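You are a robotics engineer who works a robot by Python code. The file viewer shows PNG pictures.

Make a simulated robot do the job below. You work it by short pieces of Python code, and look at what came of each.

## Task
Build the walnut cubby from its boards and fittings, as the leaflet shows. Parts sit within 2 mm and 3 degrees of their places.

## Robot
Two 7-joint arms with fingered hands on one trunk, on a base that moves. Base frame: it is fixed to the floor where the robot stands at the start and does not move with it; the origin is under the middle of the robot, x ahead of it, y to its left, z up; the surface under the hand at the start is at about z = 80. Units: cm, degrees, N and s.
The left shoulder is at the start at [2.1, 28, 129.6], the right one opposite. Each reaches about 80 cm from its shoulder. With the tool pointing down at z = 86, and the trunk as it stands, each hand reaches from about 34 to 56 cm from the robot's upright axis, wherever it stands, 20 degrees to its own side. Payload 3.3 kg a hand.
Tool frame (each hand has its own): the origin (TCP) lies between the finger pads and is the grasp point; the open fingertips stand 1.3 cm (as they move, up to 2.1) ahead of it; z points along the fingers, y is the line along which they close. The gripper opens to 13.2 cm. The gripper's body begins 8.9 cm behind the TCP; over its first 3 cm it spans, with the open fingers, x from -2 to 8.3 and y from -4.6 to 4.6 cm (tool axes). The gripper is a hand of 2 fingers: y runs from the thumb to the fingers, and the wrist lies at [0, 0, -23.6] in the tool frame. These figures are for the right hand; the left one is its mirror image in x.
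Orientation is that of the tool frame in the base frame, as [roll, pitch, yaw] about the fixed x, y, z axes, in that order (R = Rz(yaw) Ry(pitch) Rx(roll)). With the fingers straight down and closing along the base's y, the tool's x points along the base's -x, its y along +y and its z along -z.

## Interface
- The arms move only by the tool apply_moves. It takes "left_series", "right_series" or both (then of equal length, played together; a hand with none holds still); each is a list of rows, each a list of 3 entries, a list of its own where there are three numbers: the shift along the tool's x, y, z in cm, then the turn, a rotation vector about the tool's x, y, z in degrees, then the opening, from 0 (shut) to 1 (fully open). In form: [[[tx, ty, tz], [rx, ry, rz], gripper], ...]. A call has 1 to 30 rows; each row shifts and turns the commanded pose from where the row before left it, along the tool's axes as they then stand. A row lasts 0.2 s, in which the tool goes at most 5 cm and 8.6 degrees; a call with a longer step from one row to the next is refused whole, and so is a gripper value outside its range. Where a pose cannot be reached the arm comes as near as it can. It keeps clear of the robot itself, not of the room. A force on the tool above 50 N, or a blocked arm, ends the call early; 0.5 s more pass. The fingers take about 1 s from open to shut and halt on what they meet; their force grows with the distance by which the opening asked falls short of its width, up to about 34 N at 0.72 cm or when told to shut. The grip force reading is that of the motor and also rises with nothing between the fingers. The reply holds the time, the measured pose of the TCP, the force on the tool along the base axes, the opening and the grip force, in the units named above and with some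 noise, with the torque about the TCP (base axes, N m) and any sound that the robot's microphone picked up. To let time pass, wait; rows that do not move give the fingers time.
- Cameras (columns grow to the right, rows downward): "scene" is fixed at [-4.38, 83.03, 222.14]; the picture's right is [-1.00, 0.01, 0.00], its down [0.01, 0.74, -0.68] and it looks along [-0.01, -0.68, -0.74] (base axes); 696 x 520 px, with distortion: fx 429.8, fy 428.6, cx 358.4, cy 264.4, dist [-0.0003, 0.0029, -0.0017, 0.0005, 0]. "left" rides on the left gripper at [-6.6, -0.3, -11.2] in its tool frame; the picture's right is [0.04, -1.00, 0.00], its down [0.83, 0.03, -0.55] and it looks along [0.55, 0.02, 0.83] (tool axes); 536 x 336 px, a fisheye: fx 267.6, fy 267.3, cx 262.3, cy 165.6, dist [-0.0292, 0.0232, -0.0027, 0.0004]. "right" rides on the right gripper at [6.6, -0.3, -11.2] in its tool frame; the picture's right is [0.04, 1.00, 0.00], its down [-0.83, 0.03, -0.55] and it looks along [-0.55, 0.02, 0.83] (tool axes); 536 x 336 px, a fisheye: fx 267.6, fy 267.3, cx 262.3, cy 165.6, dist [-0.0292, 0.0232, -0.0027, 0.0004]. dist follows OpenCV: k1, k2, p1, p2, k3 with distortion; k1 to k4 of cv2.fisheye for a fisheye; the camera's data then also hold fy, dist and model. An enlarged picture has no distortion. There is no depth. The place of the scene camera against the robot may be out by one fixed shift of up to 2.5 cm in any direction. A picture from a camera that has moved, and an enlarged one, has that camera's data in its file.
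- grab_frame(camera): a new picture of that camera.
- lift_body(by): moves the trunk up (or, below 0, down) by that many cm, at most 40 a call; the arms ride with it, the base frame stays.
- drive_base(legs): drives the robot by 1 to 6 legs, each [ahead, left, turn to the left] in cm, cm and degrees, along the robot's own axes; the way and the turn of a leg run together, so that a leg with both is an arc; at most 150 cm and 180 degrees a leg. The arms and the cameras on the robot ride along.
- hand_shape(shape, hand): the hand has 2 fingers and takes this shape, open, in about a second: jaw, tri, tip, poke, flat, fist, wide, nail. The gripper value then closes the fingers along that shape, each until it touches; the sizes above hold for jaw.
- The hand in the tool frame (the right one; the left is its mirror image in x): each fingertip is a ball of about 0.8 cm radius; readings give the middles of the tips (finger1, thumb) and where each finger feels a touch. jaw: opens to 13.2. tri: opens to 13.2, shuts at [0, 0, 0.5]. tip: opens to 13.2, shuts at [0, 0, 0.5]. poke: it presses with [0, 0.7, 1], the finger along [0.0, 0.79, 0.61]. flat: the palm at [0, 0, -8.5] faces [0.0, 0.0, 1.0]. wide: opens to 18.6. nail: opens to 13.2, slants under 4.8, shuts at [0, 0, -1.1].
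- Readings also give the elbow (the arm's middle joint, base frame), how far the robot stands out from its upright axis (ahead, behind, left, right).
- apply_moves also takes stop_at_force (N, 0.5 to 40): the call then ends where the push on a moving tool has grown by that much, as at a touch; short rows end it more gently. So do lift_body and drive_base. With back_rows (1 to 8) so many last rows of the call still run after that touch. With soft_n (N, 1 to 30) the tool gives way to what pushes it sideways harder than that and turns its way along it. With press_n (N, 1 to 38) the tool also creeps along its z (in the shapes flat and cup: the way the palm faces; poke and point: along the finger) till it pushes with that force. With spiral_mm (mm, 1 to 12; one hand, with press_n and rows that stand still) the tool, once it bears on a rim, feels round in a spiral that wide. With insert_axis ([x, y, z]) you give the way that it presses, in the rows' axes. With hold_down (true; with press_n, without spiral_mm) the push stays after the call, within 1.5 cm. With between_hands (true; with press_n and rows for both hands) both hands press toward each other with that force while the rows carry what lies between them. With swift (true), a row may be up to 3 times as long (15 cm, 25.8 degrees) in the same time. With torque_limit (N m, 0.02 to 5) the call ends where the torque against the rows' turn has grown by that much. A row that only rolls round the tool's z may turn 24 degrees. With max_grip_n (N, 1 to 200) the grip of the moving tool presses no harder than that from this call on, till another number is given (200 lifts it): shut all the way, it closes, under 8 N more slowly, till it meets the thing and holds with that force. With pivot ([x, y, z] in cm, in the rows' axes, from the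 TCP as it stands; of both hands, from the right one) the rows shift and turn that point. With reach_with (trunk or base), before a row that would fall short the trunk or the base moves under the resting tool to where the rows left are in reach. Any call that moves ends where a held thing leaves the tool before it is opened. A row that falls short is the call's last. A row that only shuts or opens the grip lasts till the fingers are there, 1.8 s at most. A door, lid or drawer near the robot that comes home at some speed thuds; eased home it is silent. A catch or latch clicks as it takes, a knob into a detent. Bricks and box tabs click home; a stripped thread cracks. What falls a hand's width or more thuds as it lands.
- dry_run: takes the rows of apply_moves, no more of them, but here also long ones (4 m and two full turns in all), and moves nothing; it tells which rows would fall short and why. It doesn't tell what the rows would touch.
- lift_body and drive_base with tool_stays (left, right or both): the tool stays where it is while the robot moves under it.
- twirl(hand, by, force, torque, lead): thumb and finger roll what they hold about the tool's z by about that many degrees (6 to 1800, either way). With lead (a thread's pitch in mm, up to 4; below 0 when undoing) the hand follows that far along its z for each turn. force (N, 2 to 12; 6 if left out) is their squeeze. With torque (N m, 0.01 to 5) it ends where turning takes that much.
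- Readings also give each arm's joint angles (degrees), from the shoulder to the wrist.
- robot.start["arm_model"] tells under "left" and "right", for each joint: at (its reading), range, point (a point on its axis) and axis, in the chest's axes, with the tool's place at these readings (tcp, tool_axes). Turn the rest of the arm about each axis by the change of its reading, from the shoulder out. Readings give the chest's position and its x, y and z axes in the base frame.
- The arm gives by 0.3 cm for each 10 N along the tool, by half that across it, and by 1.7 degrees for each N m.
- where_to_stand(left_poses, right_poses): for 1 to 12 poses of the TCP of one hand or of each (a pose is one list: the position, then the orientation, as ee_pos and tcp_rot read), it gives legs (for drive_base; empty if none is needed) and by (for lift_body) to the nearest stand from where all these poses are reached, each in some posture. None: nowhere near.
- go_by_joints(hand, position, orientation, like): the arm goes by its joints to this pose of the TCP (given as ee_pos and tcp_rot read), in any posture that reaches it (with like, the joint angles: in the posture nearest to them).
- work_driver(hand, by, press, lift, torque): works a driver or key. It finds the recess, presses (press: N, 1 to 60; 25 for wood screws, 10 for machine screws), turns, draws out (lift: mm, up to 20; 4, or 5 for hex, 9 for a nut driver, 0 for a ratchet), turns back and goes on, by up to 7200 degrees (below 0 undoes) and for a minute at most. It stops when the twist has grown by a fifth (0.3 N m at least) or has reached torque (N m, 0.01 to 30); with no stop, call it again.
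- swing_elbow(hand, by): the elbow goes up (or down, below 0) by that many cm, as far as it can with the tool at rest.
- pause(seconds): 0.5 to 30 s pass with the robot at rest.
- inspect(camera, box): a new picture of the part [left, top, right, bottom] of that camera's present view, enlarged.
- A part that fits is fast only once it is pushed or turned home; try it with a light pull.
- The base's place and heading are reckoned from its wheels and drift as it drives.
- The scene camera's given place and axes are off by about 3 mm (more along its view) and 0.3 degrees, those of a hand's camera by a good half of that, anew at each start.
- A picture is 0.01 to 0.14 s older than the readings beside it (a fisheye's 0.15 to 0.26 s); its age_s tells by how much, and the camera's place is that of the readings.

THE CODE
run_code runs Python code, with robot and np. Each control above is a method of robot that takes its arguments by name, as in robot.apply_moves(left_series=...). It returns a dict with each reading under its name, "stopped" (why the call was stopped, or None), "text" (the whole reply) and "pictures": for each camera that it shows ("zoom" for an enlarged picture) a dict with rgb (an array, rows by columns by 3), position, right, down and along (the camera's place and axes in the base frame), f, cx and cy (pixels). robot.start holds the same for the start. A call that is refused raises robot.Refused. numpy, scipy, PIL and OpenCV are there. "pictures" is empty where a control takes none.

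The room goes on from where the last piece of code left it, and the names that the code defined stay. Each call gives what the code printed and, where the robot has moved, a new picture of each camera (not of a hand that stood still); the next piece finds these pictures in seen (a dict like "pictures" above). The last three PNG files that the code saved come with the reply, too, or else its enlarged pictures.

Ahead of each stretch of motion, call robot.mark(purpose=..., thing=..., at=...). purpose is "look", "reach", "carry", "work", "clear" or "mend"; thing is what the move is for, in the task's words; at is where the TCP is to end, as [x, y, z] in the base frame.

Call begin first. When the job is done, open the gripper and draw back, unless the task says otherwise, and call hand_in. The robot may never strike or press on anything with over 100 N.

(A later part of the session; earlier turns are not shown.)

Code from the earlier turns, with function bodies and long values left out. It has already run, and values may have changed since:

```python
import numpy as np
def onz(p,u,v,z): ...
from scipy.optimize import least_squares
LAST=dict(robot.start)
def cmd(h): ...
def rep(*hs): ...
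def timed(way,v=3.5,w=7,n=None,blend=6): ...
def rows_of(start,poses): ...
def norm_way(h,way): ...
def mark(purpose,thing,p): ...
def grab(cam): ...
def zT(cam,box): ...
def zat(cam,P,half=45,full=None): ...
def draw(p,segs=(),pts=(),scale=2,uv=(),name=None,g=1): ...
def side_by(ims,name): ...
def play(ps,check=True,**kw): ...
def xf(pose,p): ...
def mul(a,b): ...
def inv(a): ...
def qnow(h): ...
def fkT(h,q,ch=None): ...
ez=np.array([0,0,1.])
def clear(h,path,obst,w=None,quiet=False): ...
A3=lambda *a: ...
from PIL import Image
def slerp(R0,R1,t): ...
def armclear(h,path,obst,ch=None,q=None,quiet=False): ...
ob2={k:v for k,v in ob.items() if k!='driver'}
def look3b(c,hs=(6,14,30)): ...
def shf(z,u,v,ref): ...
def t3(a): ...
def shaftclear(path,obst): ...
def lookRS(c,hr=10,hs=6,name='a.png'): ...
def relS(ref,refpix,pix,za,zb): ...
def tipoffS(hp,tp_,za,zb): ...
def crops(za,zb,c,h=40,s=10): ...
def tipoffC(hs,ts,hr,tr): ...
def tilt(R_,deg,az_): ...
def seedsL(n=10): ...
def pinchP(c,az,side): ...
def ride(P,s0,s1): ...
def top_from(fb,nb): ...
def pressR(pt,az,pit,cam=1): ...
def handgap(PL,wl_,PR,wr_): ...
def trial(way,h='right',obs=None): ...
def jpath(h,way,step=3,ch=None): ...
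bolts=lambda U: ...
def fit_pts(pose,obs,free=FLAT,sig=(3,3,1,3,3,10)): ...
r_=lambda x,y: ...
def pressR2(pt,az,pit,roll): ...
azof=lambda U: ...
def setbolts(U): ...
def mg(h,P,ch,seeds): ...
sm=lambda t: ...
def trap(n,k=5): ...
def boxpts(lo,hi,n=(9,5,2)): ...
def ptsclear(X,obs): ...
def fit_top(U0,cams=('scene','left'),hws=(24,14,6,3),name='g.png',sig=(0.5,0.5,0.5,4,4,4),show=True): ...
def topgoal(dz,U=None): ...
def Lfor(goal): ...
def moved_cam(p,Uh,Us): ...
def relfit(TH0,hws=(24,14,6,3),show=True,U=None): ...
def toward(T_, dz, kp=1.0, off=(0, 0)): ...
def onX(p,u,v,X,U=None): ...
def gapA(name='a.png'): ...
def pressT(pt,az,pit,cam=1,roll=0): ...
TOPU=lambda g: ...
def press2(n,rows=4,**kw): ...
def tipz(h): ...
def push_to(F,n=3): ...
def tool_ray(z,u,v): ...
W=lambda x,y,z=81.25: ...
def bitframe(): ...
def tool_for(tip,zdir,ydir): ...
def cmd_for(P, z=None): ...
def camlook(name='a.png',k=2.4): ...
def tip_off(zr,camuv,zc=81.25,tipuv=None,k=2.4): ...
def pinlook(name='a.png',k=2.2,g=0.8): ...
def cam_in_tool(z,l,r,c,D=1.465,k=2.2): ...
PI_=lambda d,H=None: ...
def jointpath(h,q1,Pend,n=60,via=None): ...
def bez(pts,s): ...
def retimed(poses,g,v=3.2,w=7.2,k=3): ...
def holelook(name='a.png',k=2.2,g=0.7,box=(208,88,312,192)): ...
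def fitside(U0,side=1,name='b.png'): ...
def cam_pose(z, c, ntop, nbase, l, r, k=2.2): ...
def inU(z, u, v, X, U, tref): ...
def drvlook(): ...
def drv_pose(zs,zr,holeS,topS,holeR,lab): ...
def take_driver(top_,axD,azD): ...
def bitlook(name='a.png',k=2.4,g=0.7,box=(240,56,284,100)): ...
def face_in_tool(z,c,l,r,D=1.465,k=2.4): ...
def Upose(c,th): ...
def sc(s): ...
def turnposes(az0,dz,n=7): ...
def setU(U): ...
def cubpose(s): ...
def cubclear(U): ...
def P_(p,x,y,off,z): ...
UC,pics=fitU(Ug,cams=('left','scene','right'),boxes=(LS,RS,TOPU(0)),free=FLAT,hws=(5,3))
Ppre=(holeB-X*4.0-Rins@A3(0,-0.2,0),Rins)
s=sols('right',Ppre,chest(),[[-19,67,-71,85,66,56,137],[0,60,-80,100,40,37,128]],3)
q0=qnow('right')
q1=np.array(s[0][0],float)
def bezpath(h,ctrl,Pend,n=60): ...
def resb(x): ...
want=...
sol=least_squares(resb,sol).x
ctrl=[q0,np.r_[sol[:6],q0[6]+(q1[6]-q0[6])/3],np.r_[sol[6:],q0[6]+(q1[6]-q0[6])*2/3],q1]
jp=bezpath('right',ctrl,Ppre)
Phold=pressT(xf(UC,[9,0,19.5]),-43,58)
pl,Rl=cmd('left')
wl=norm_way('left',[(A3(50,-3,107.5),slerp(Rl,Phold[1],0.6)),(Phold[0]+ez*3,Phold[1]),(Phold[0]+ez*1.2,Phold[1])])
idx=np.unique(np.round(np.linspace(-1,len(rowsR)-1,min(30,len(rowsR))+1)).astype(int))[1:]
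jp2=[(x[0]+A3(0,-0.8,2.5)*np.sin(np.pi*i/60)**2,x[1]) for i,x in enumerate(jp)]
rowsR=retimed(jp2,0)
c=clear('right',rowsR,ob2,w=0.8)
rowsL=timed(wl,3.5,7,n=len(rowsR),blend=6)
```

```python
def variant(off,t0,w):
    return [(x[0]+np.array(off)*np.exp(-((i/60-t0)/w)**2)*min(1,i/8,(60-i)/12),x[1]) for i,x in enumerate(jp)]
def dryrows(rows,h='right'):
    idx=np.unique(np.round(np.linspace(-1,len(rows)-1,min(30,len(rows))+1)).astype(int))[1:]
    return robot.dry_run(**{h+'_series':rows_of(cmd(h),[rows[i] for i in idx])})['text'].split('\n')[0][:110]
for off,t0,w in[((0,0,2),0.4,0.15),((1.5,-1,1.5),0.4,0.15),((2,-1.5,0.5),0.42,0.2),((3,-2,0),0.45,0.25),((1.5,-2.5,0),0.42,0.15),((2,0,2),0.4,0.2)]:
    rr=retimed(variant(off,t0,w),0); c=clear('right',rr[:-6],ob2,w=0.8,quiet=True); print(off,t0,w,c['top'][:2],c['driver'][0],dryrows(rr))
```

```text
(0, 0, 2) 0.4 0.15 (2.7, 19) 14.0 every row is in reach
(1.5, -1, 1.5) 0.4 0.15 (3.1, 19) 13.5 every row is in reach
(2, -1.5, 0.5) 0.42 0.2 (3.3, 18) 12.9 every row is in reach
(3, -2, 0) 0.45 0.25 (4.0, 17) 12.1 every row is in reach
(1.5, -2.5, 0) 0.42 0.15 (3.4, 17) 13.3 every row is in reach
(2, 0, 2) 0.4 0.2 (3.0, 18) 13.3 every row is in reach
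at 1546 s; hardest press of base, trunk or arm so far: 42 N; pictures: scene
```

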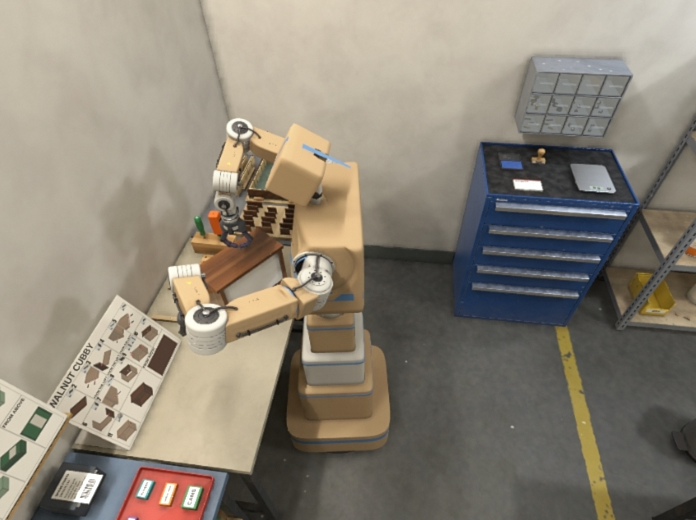

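```python
rowsR=retimed(variant((3,-2,0),0.45,0.25),0); rowsL=timed(wl,3.5,7,n=len(rowsR),blend=6)
mark('carry','cam lock',Ppre[0]); r=play({'left':rowsL+[rowsL[-1]],'right':rowsR+[rowsR[-1]]}); rep('right'); rep('left'); print(LAST['right_fingertips'],LAST.get('right_touch'))
z=holelook(box=(208,68,312,172))
```

```text
>> hardest press of base, trunk or arm so far: 42 N
>> heard: thud
>> hardest press of base, trunk or arm so far: 42 N
>> stopped in row 18 (right hand): the held thing left the tool; the commanded pose is now the measured one
R p [ 36.66 -42.14  97.56] z [0.571, 0.821, 0.002] y [0.821, -0.571, -0.005] | lag [0. 0. 0.] [0. 0. 0.] | F [ 0.  -0.3  0.2] M [-0.    0.02  0.  ] open 0.0 grip 5.4 q [  16   64 -120   91   84   35  148]
t 1554.7 stand [  9.68 -17.07   8.98 133.  ] stopped stopped in row 18 (right hand): the held thing left the tool; the commanded pose is now the measured one
L p [ 51.52 -18.36 103.7 ] z [0.386, -0.354, -0.852] y [-0.681, -0.732, -0.004] | lag [0. 0. 0.] [0. 0. 0.] | F [-0.6  0.7  0.3] M [0.   0.   0.02] open 0.2 grip 0.0 q [  95   -2 -102   92  -53  -17   39]
t 1554.7 stand [  9.68 -17.07   8.98 133.  ] stopped stopped in row 18 (right hand): the held thing left the tool; the commanded pose is now the measured one
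[[0.02, 0.53, -1.01], [-0.02, -0.73, -1.09]] None
at 1555 s; hardest press of base, trunk or arm so far: 42 N; pictures: scene, right, left, a.png
```

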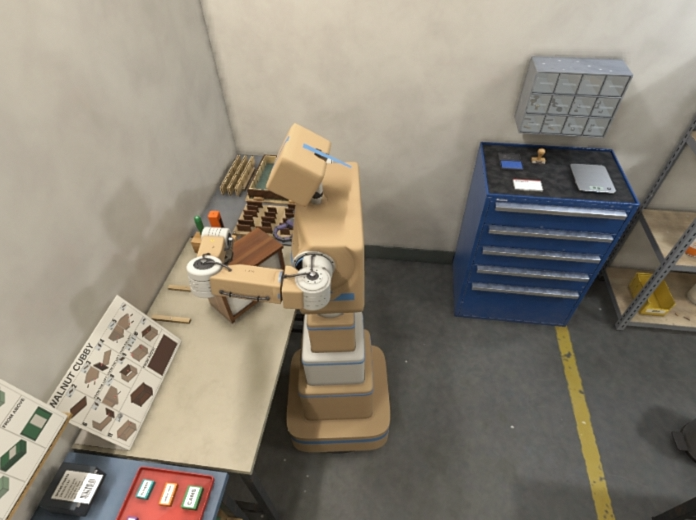

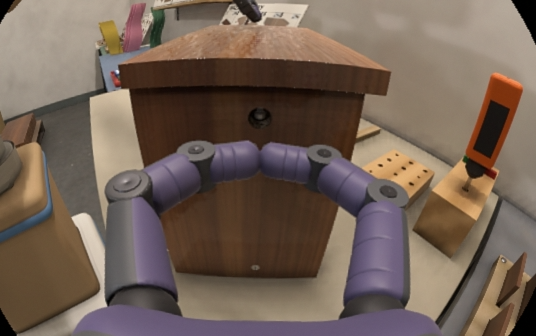

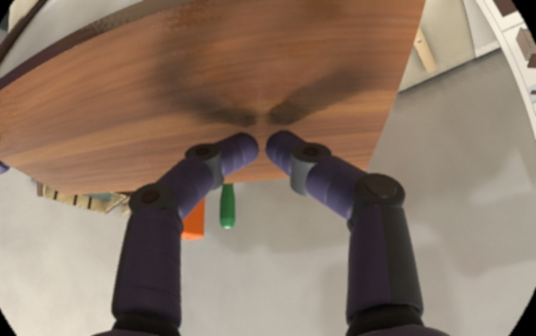

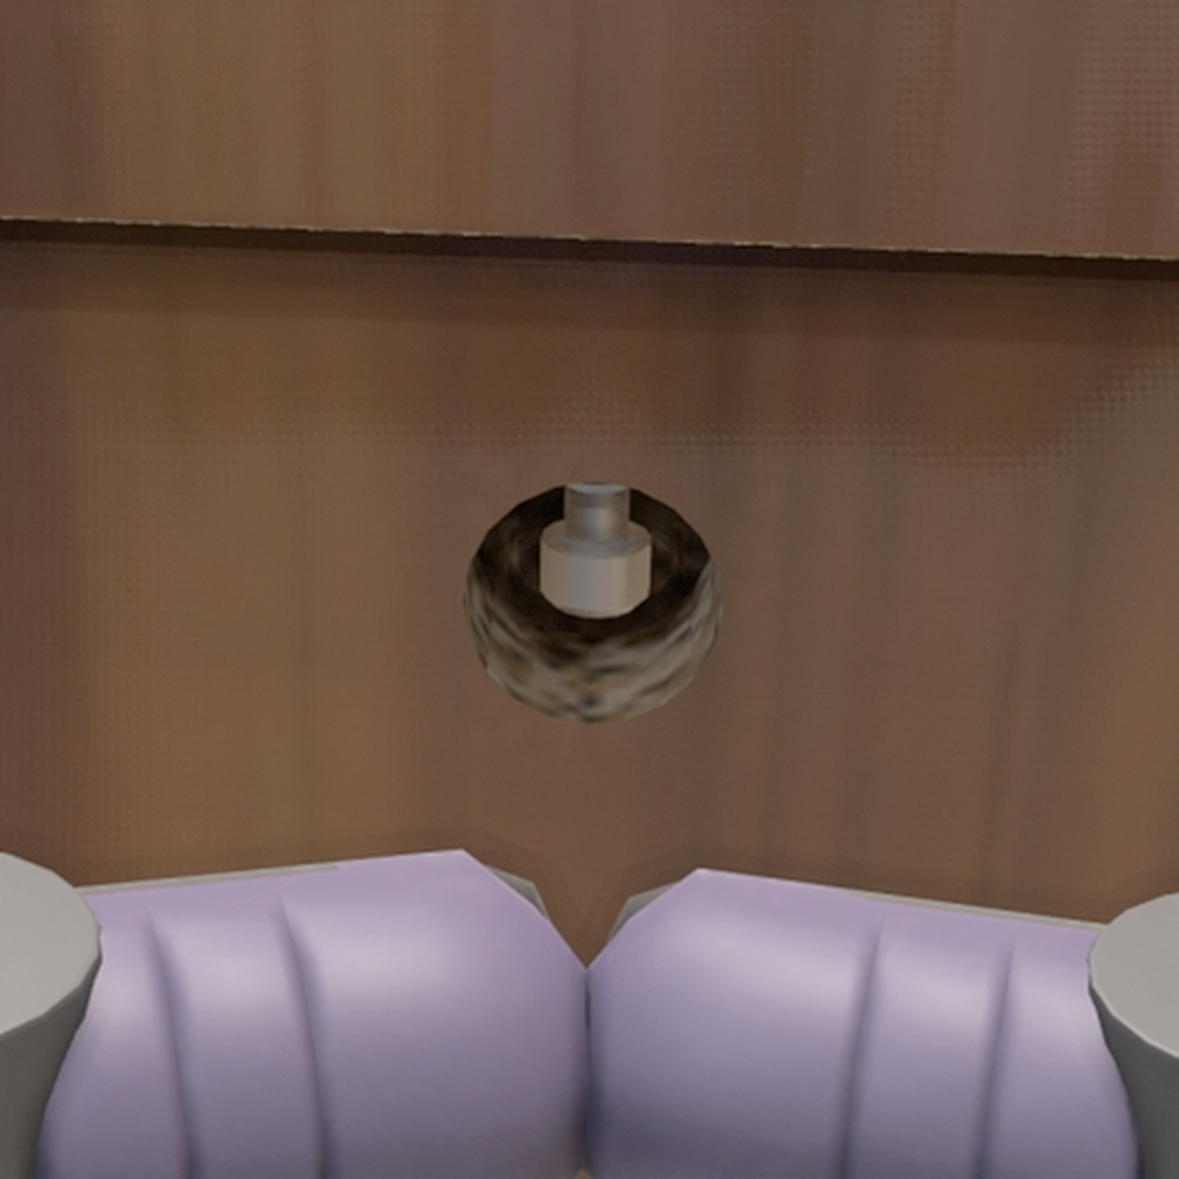

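```python
print(r['text'][-900:])
fr=grab('right'); draw(fr,scale=3,name='c.png',g=0.7)
z=zT('scene',[225,200,305,280]); draw(z,scale=1.6,name='b.png',g=0.8)
z=zT('scene',[170,200,430,470]); draw(z,scale=2,name='a.png',g=0.8)
```

```text
ot: [-61.9, -89.7, -70.3]
right_wrist_force: [0.0, -0.3, 0.2]
right_ft_torque: [0.0, 0.02, 0.0]
right_opening: 0.0
right_grip_force: 5.4
right_shape: nail
right_fingertips: [[0.02, 0.53, -1.01], [-0.02, -0.73, -1.09]]
right_joint angles: [16.4, 64.5, -120.4, 91.3, 83.6, 34.6, 148.4]
right_elbow: [13.83, -70.83, 118.4]
left joints allow a turn about the tool's z of: [170.0, -150.0]
right joints allow a turn about the tool's z of: [20.0, -320.0]
trunk travel left (down, up): [-61.2, 14.9]
robot x, y, heading: [7.76, -18.21, 1.6]
stands out: [44.9, 30.9, 33.1, 60.3]
chest position: [8.15, -18.28, 133.0]
chest axes: [[0.9996, 0.0279, -0.0065], [-0.0279, 0.9996, 0.0021], [0.0066, -0.002, 1.0]]
heard: thud
hardest press of base, trunk or arm so far: 42 N
stops so far: 5, the hardest at 51 N
stopped in row 18 (right hand): the held thing left the tool; the commanded pose is now the measured one
at 1555 s; hardest press of base, trunk or arm so far: 42 N; pictures: c.png, b.png, a.png
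```

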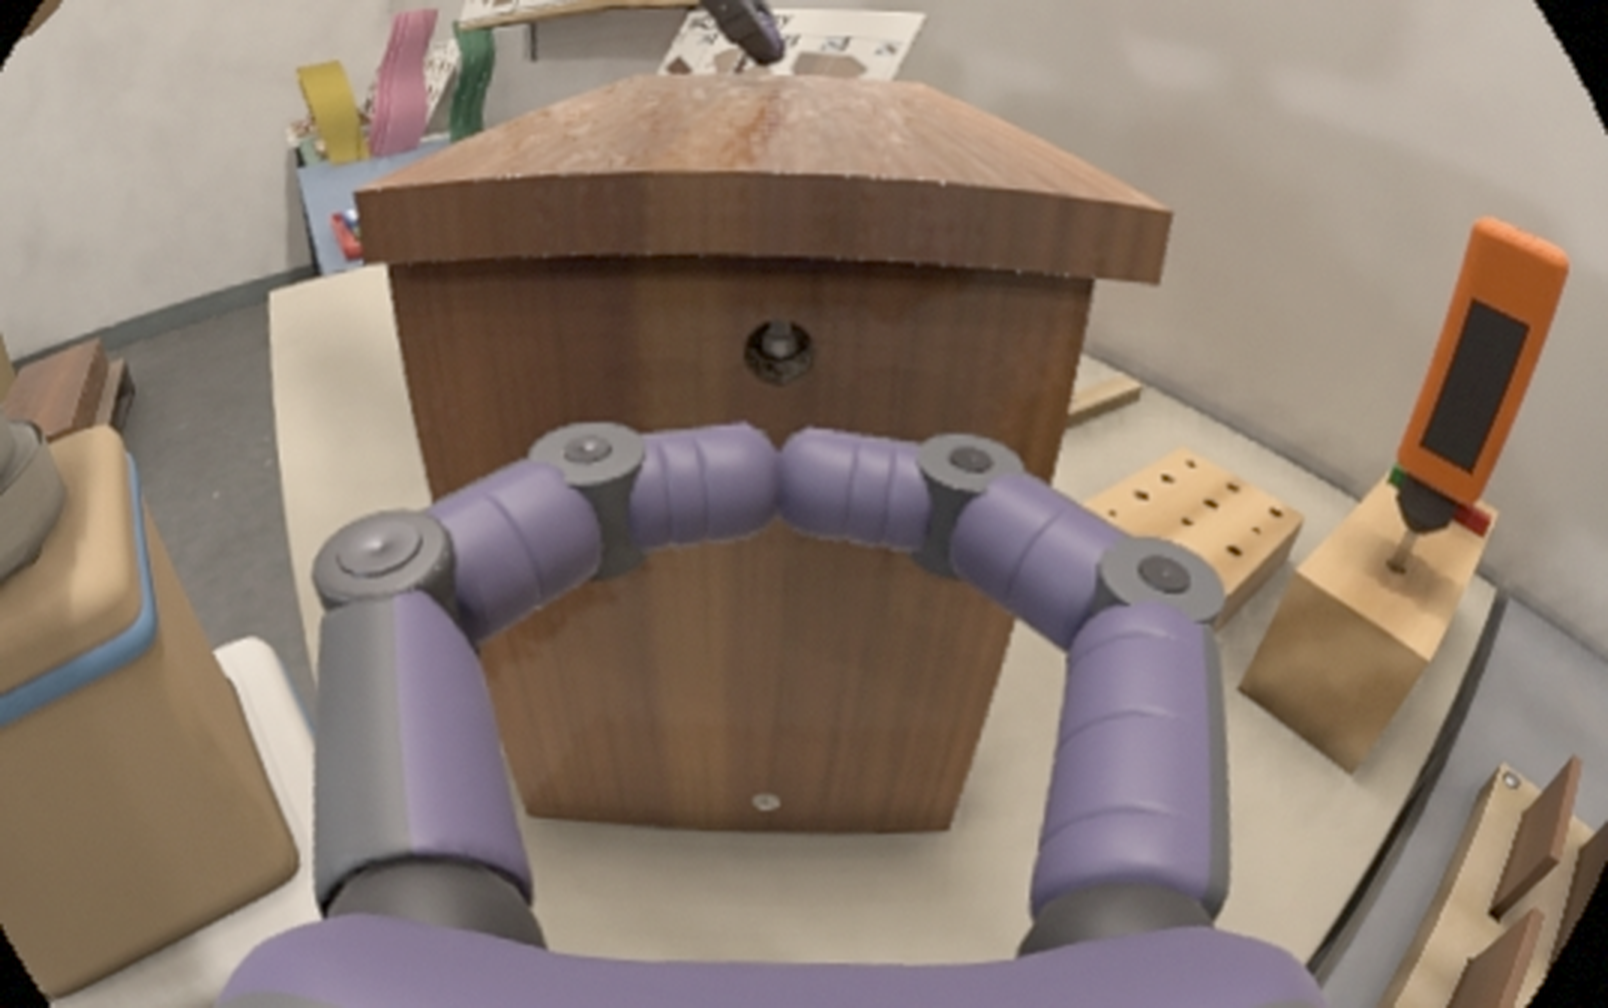

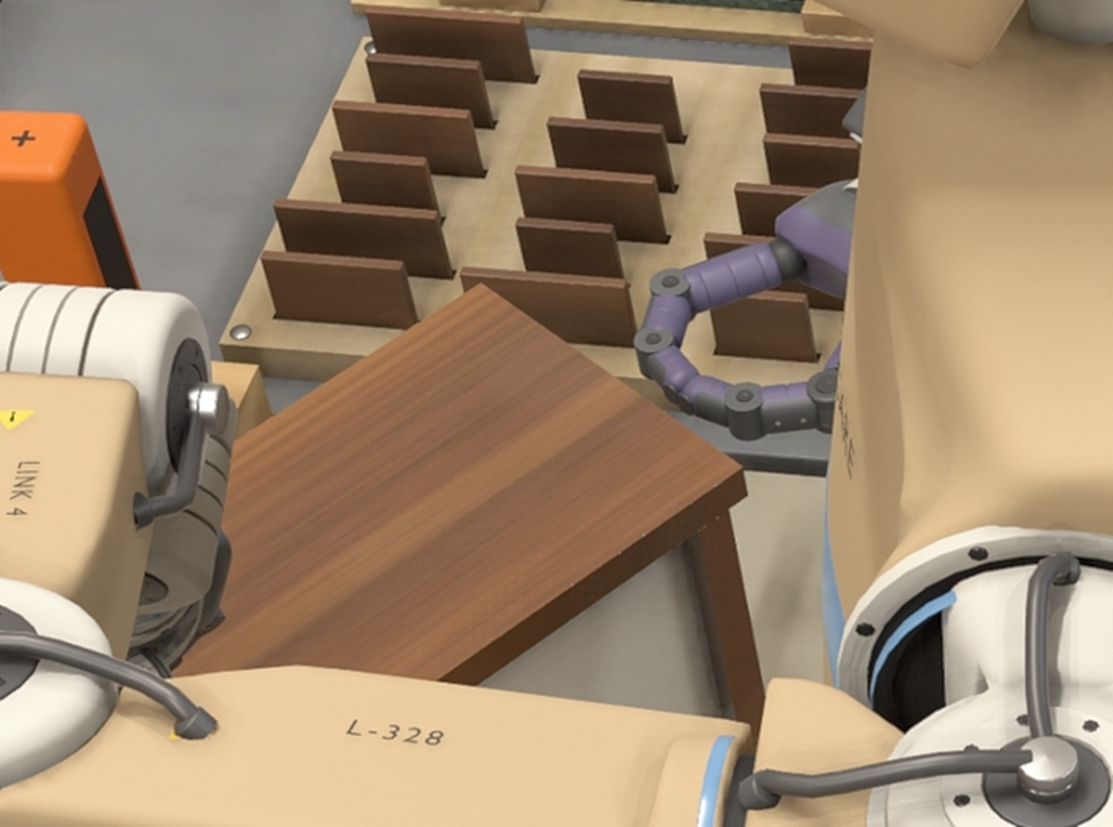

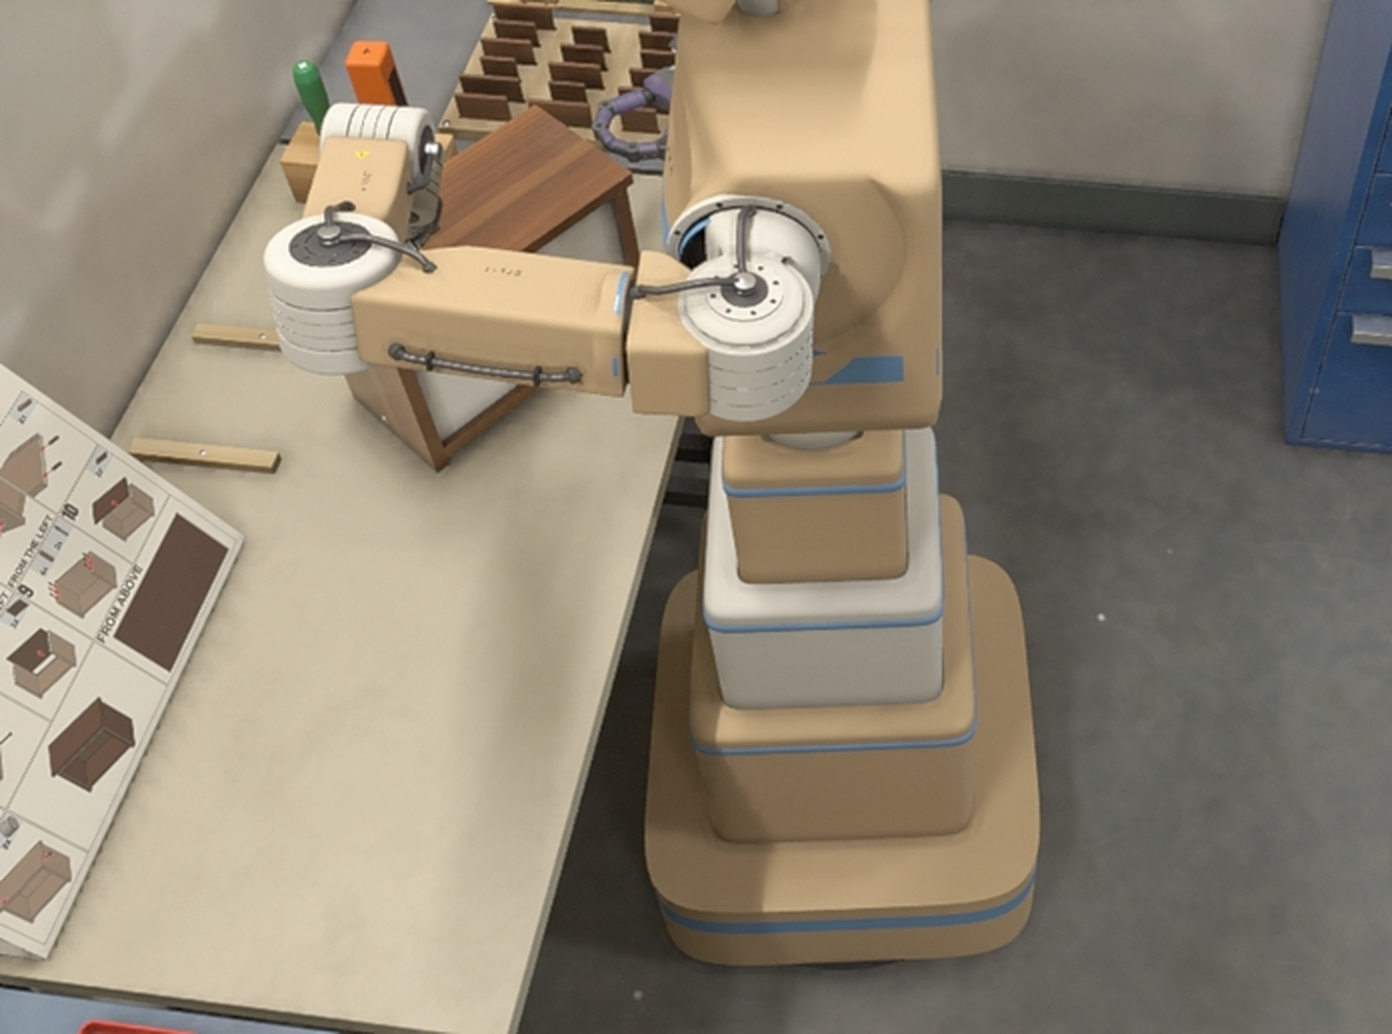

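```python
s0=robot.start['pictures']['scene']['rgb']; s1=grab('scene')['rgb']
print(s0.shape,s1.shape)
im=Image.new('RGB',(1600,1000))
im.paste(Image.fromarray(s0[200:520,230:486]).resize((800,1000),Image.LANCZOS),(0,0)); im.paste(Image.fromarray(s1[200:520,230:486]).resize((800,1000),Image.LANCZOS),(800,0)); im.save('a.png')
z1=zT('right',[330,170,500,336]); z2=zT('right',[160,230,360,336]); z3=zT('right',[30,120,180,336])
side_by([draw(z,scale=1.2,g=0.8) for z in(z1,z2,z3)],'b.png')
zh=holelook('c.png',box=(232,90,288,146))
```

```text
(520, 696, 3) (520, 696, 3)
at 1555 s; hardest press of base, trunk or arm so far: 42 N; pictures: a.png, b.png, c.png
```

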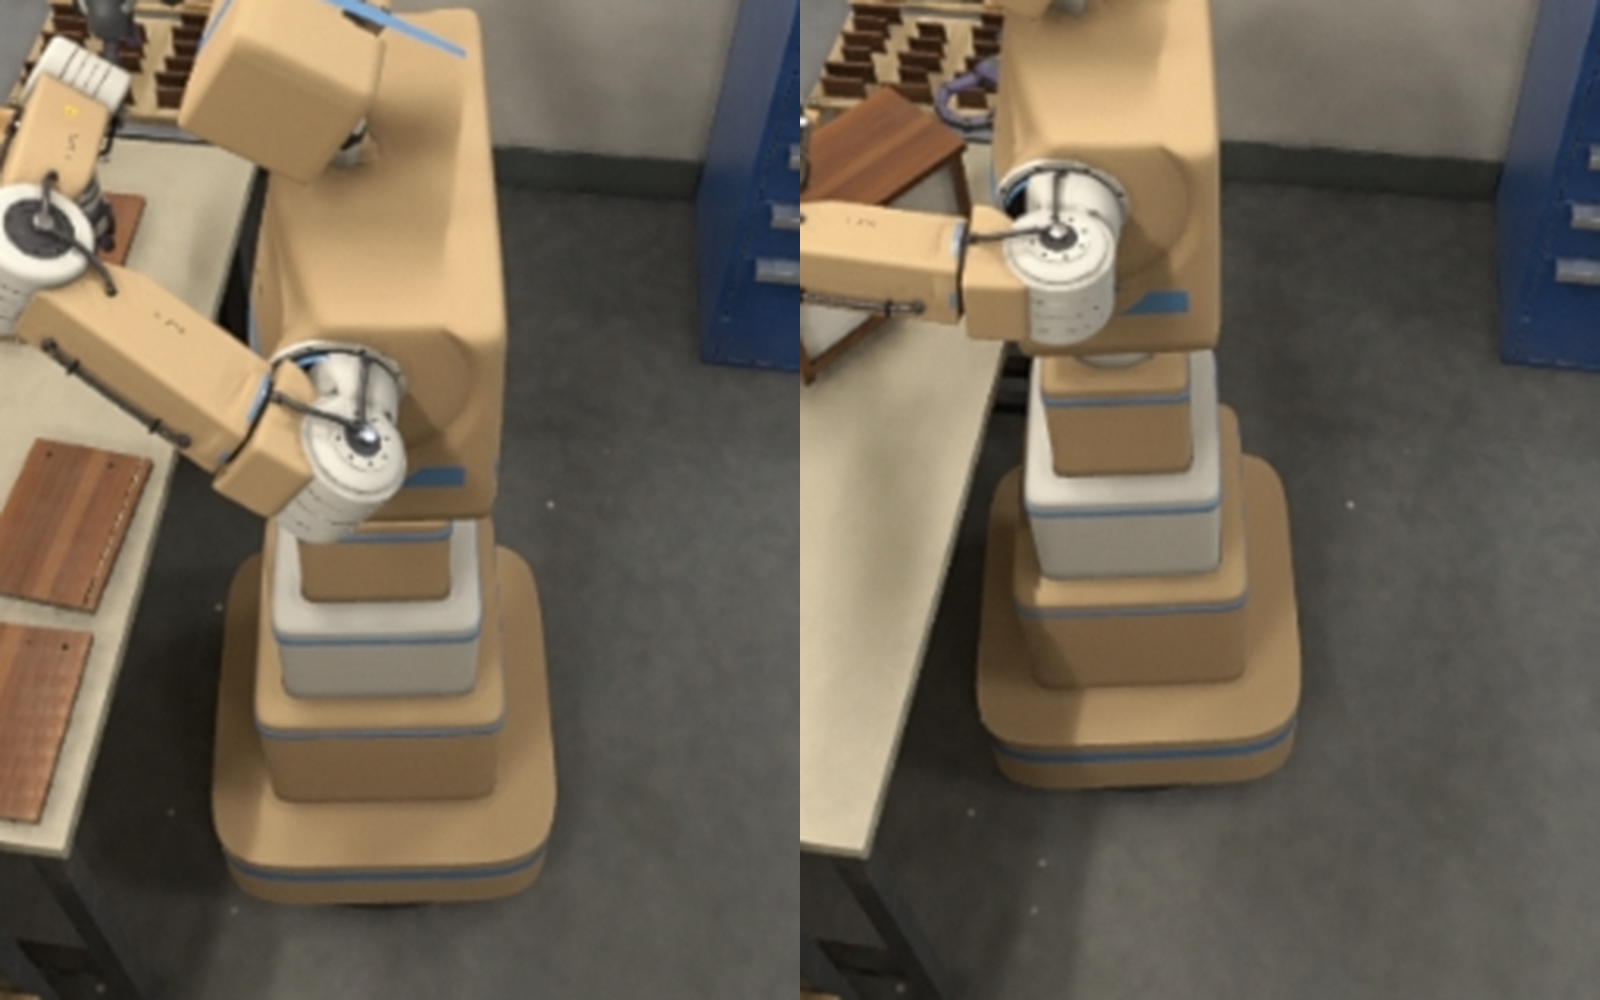

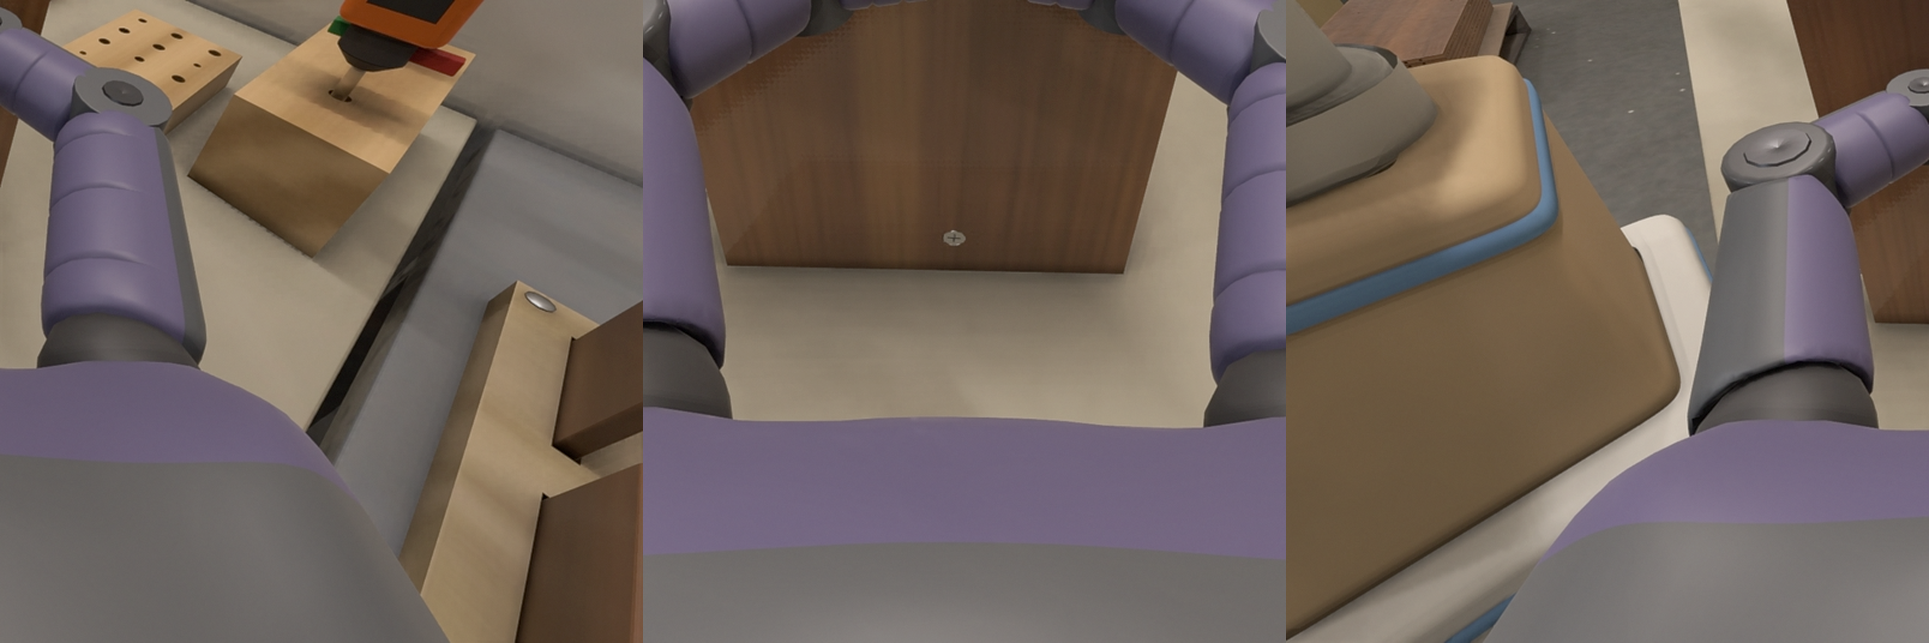

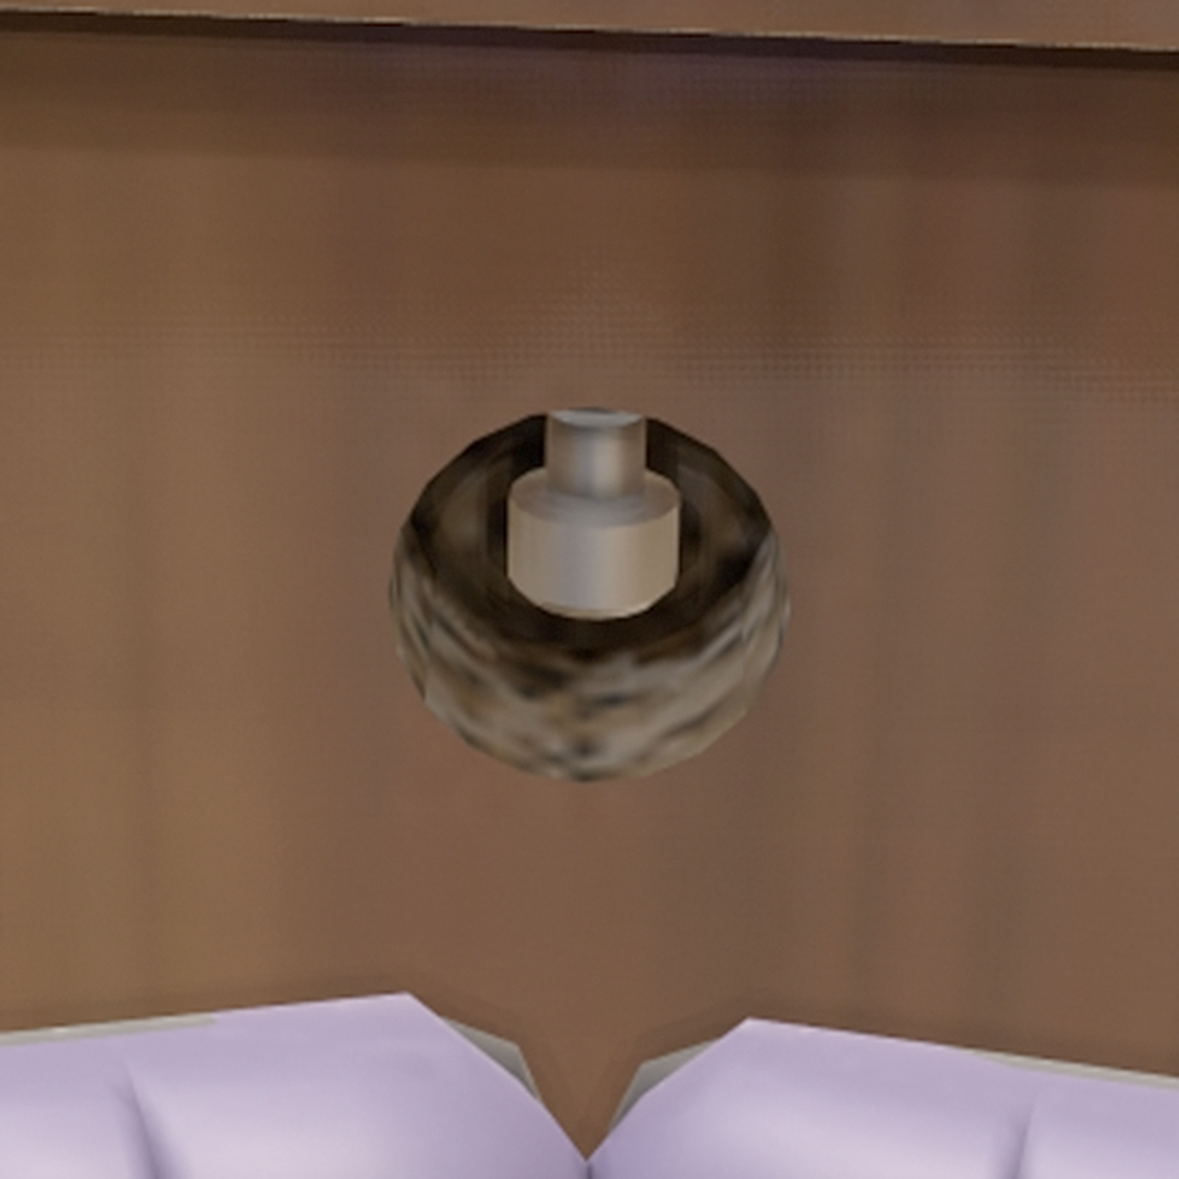

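```python
P_sp=onz(z2,(707-643)/1.2,191/1.2,80.6); print(P_sp,inU(UC,P_sp) if 'inU' in globals() and False else (P_sp-UC[0])@UC[1])
zz=zat('right',[P_sp],12); draw(zz,scale=1.6,name='a.png',g=0.7)
UB=fitside(UC,side=-1); print(UB[0],np.degrees(np.arctan2(UB[1][1,0],UB[1][0,0])))
```

```text
[ 32.28 -30.45  80.6 ] [-12.22   8.89  -1.45]
fit: d [ 0.05 -0.43  0.13  0.02  0.04 -0.17] inliers 170/323
[ 46.61 -25.97  82.18] 54.84032168998347
at 1555 s; hardest press of base, trunk or arm so far: 42 N; pictures: a.png, b.png
```

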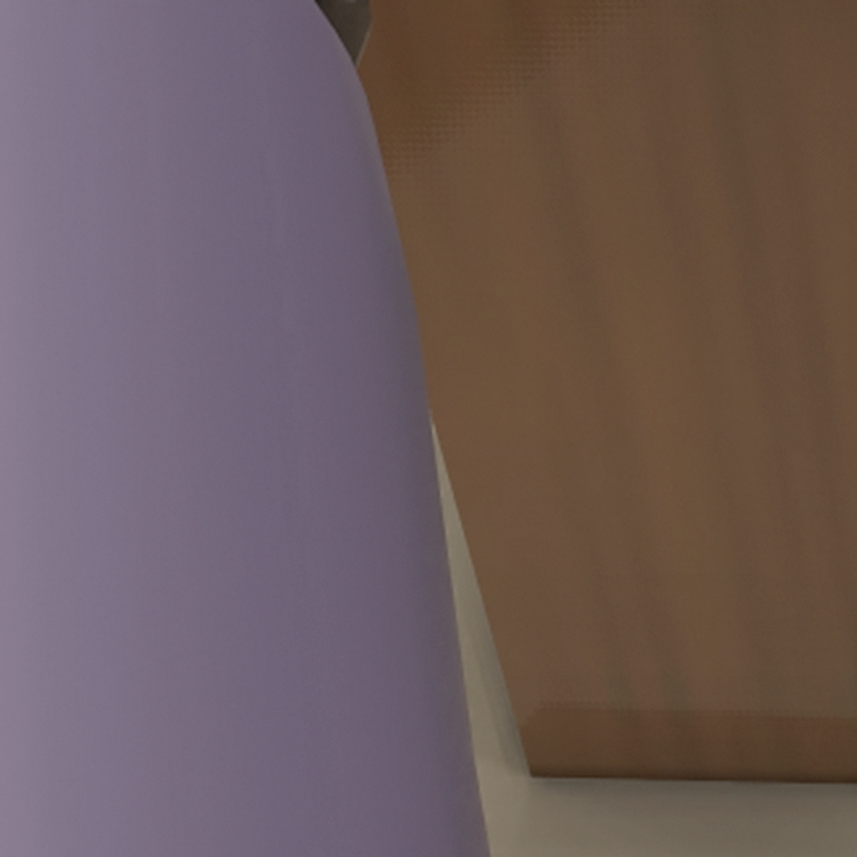

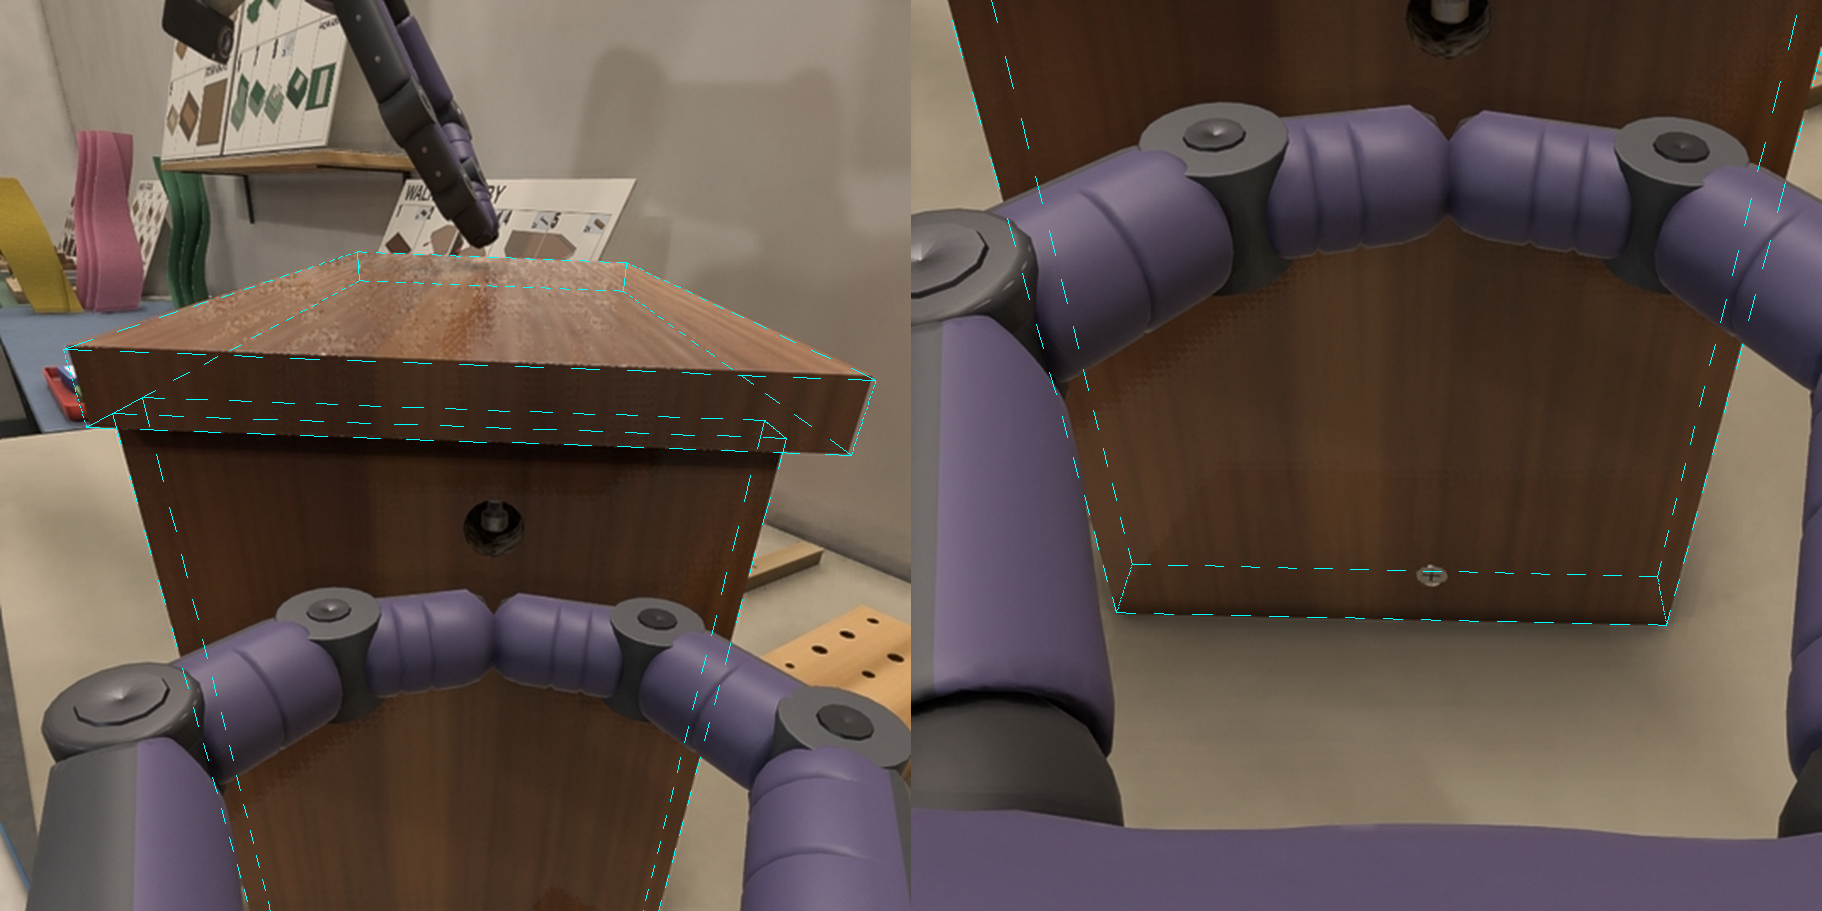

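```python
hc=onX(zh,589/2.2,597/2.2,-14.9,UB); ht=onX(zh,592/2.2,408/2.2,-14.9,UB); hb=onX(zh,585/2.2,781/2.2,-14.9,UB)
print('hole',hc,ht,hb,'bolt bottom front',onX(zh,594/2.2,618/2.2,-14.15-0.335,UB),'head top front',onX(zh,594/2.2,527/2.2,-14.15-0.335,UB))
HB=xf(UB,(ht+hb)/2); print(HB)
print(qnow('right'))
fr=grab('right')
# what part of the table is hidden from this view
for uv in[(170,318),(260,320),(345,318),(400,305),(440,335),(345,270),(385,260),(345,230),(405,220),(105,290),(170,280),(105,200)]: print(uv,onz(fr,*uv,80.5).round(1))
```

```text
hole [-14.9   -1.    15.59] [-14.9   -0.99  16.32] [-14.9   -1.    14.84] bolt bottom front [-14.49  -1.02  15.32] head top front [-14.49  -1.01  15.69]
[ 38.86 -38.72  97.76]
[  16.4   64.5 -120.4   91.3   83.6   34.6  148.4]
(170, 318) [ 29.1 -38.8  80.5]
(260, 320) [ 36.4 -43.2  80.5]
(345, 318) [ 42.9 -48.   80.5]
(400, 305) [ 48.4 -51.2  80.5]
(440, 335) [ 48.8 -57.   80.5]
(345, 270) [ 47.2 -43.9  80.5]
(385, 260) [ 52.  -46.2  80.5]
(345, 230) [ 51.7 -39.7  80.5]
(405, 220) [ 60.3 -44.1  80.5]
(105, 290) [ 23.7 -32.8  80.5]
(170, 280) [ 30.9 -34.7  80.5]
(105, 200) [ 26.5 -17.4  80.5]
at 1555 s; hardest press of base, trunk or arm so far: 42 N; pictures: none, as the robot has not moved
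```

```python
back=[x[:2] for x in variant((3,-2,0),0.45,0.25)[::-1]]
back=[cmd('right')]+back[2:25]
rows=retimed(back,(0,0.8)); print(len(rows),rows[-1][0],rows[-1][1]); c=clear('right',rows,ob2); print(dryrows(rows))
```

```text
13 [ 44.01 -50.48 101.31] [[-0.62  0.72  0.32]
 [ 0.68  0.29  0.67]
 [ 0.39  0.63 -0.67]]
right {'B': (3.2, 0, [0.0, 1.0, 0.5]), 'top': (3.0, 0, [0.0, 1.0, 0.5]), 'rack': (4.7, 0, [0.0, 0.0, -16.0])}
every row is in reach
at 1555 s; hardest press of base, trunk or arm so far: 42 N; pictures: scene
```

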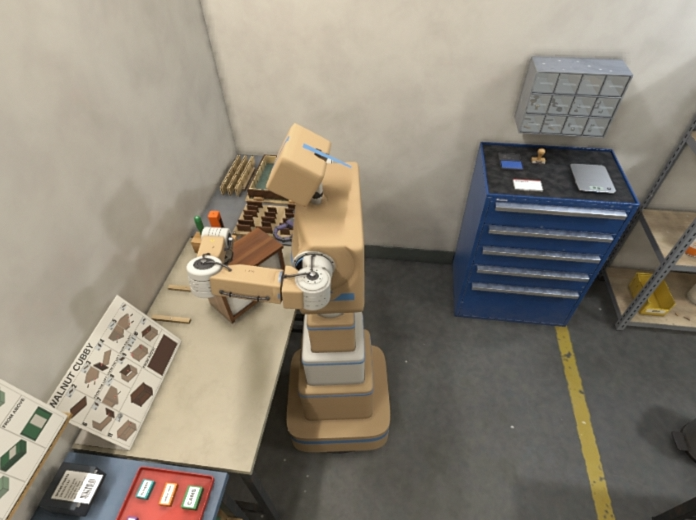

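```python
mark('mend','cam lock',rows[-1][0]); r=play({'right':rows+[rows[-1]]}); rep('right')
fr=grab('right'); draw(fr,scale=3,name='a.png',g=0.8)
```

```text
>> hardest press of base, trunk or arm so far: 42 N
R p [ 44.   -50.52 101.51] z [0.321, 0.672, -0.667] y [0.72, 0.284, 0.633] | lag [-0.01 -0.03  0.2 ] [ 0.2 -0.  -0.1] | F [-0.5  0.1  0. ] M [ 0.01 -0.02  0.01] open 10.53 grip 0.0 q [ 38 104 -80 118 -11  24  84]
t 1558.3 stand [  9.68 -17.07   8.98 132.98] stopped None
at 1558 s; hardest press of base, trunk or arm so far: 42 N; pictures: scene, right, a.png
```

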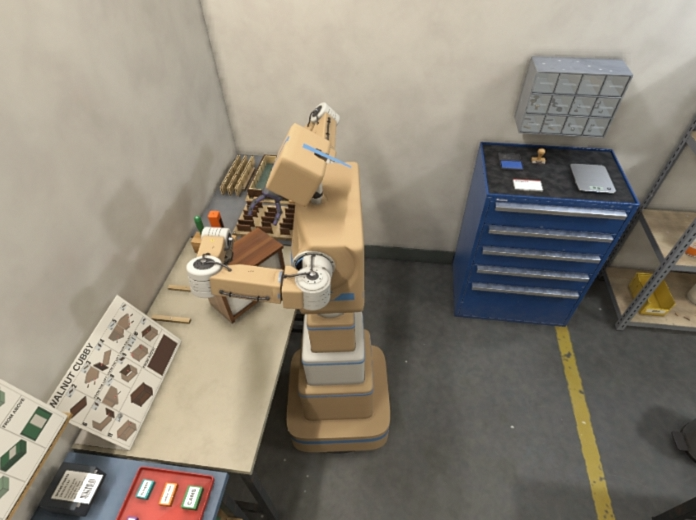

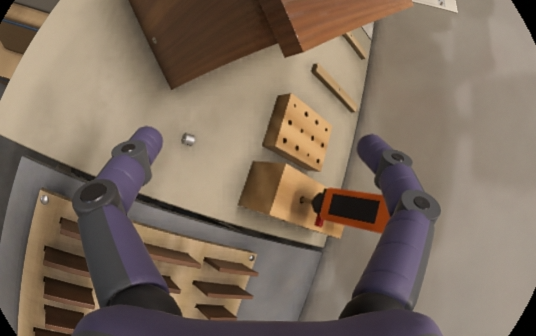

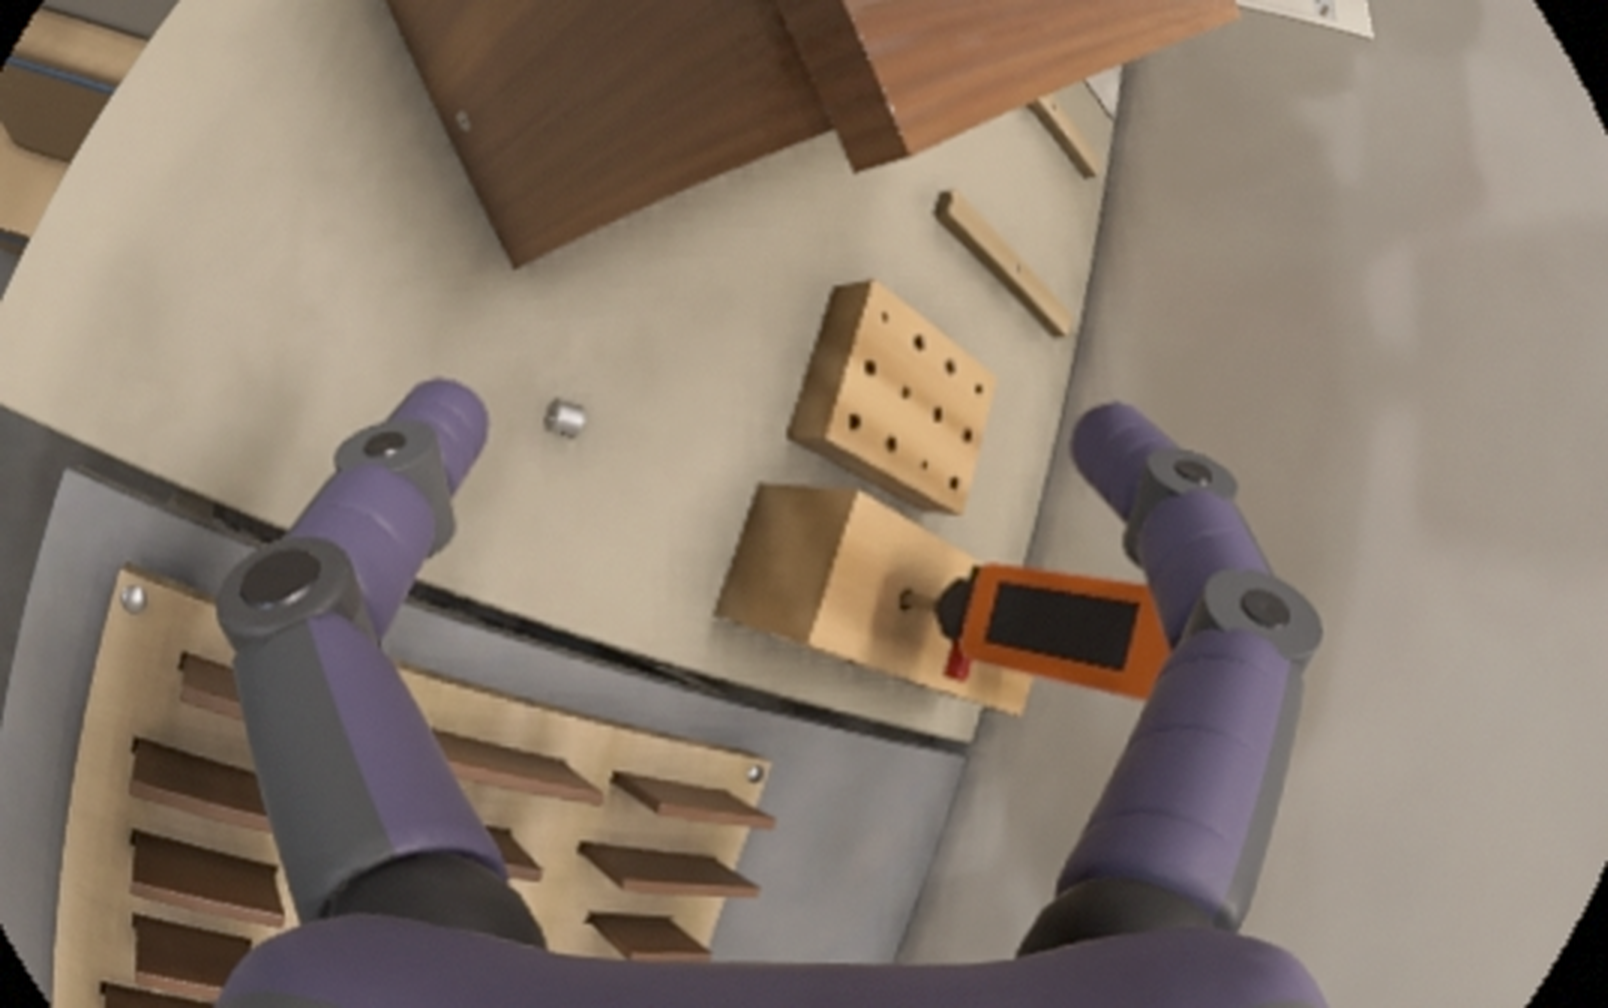

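```python
Pc=onz(fr,565/3,418/3,80.78); print(Pc,(Pc-UC[0])@UC[1])
zc=zat('right',[Pc],10); draw(zc,scale=2,name='a.png',g=0.8); print(zc['position'])
```

```text
[ 48.84 -47.2   80.78] [-16.44 -14.29  -1.27]
[ 36.26 -53.44 111.44]
at 1558 s; hardest press of base, trunk or arm so far: 42 N; pictures: a.png
```

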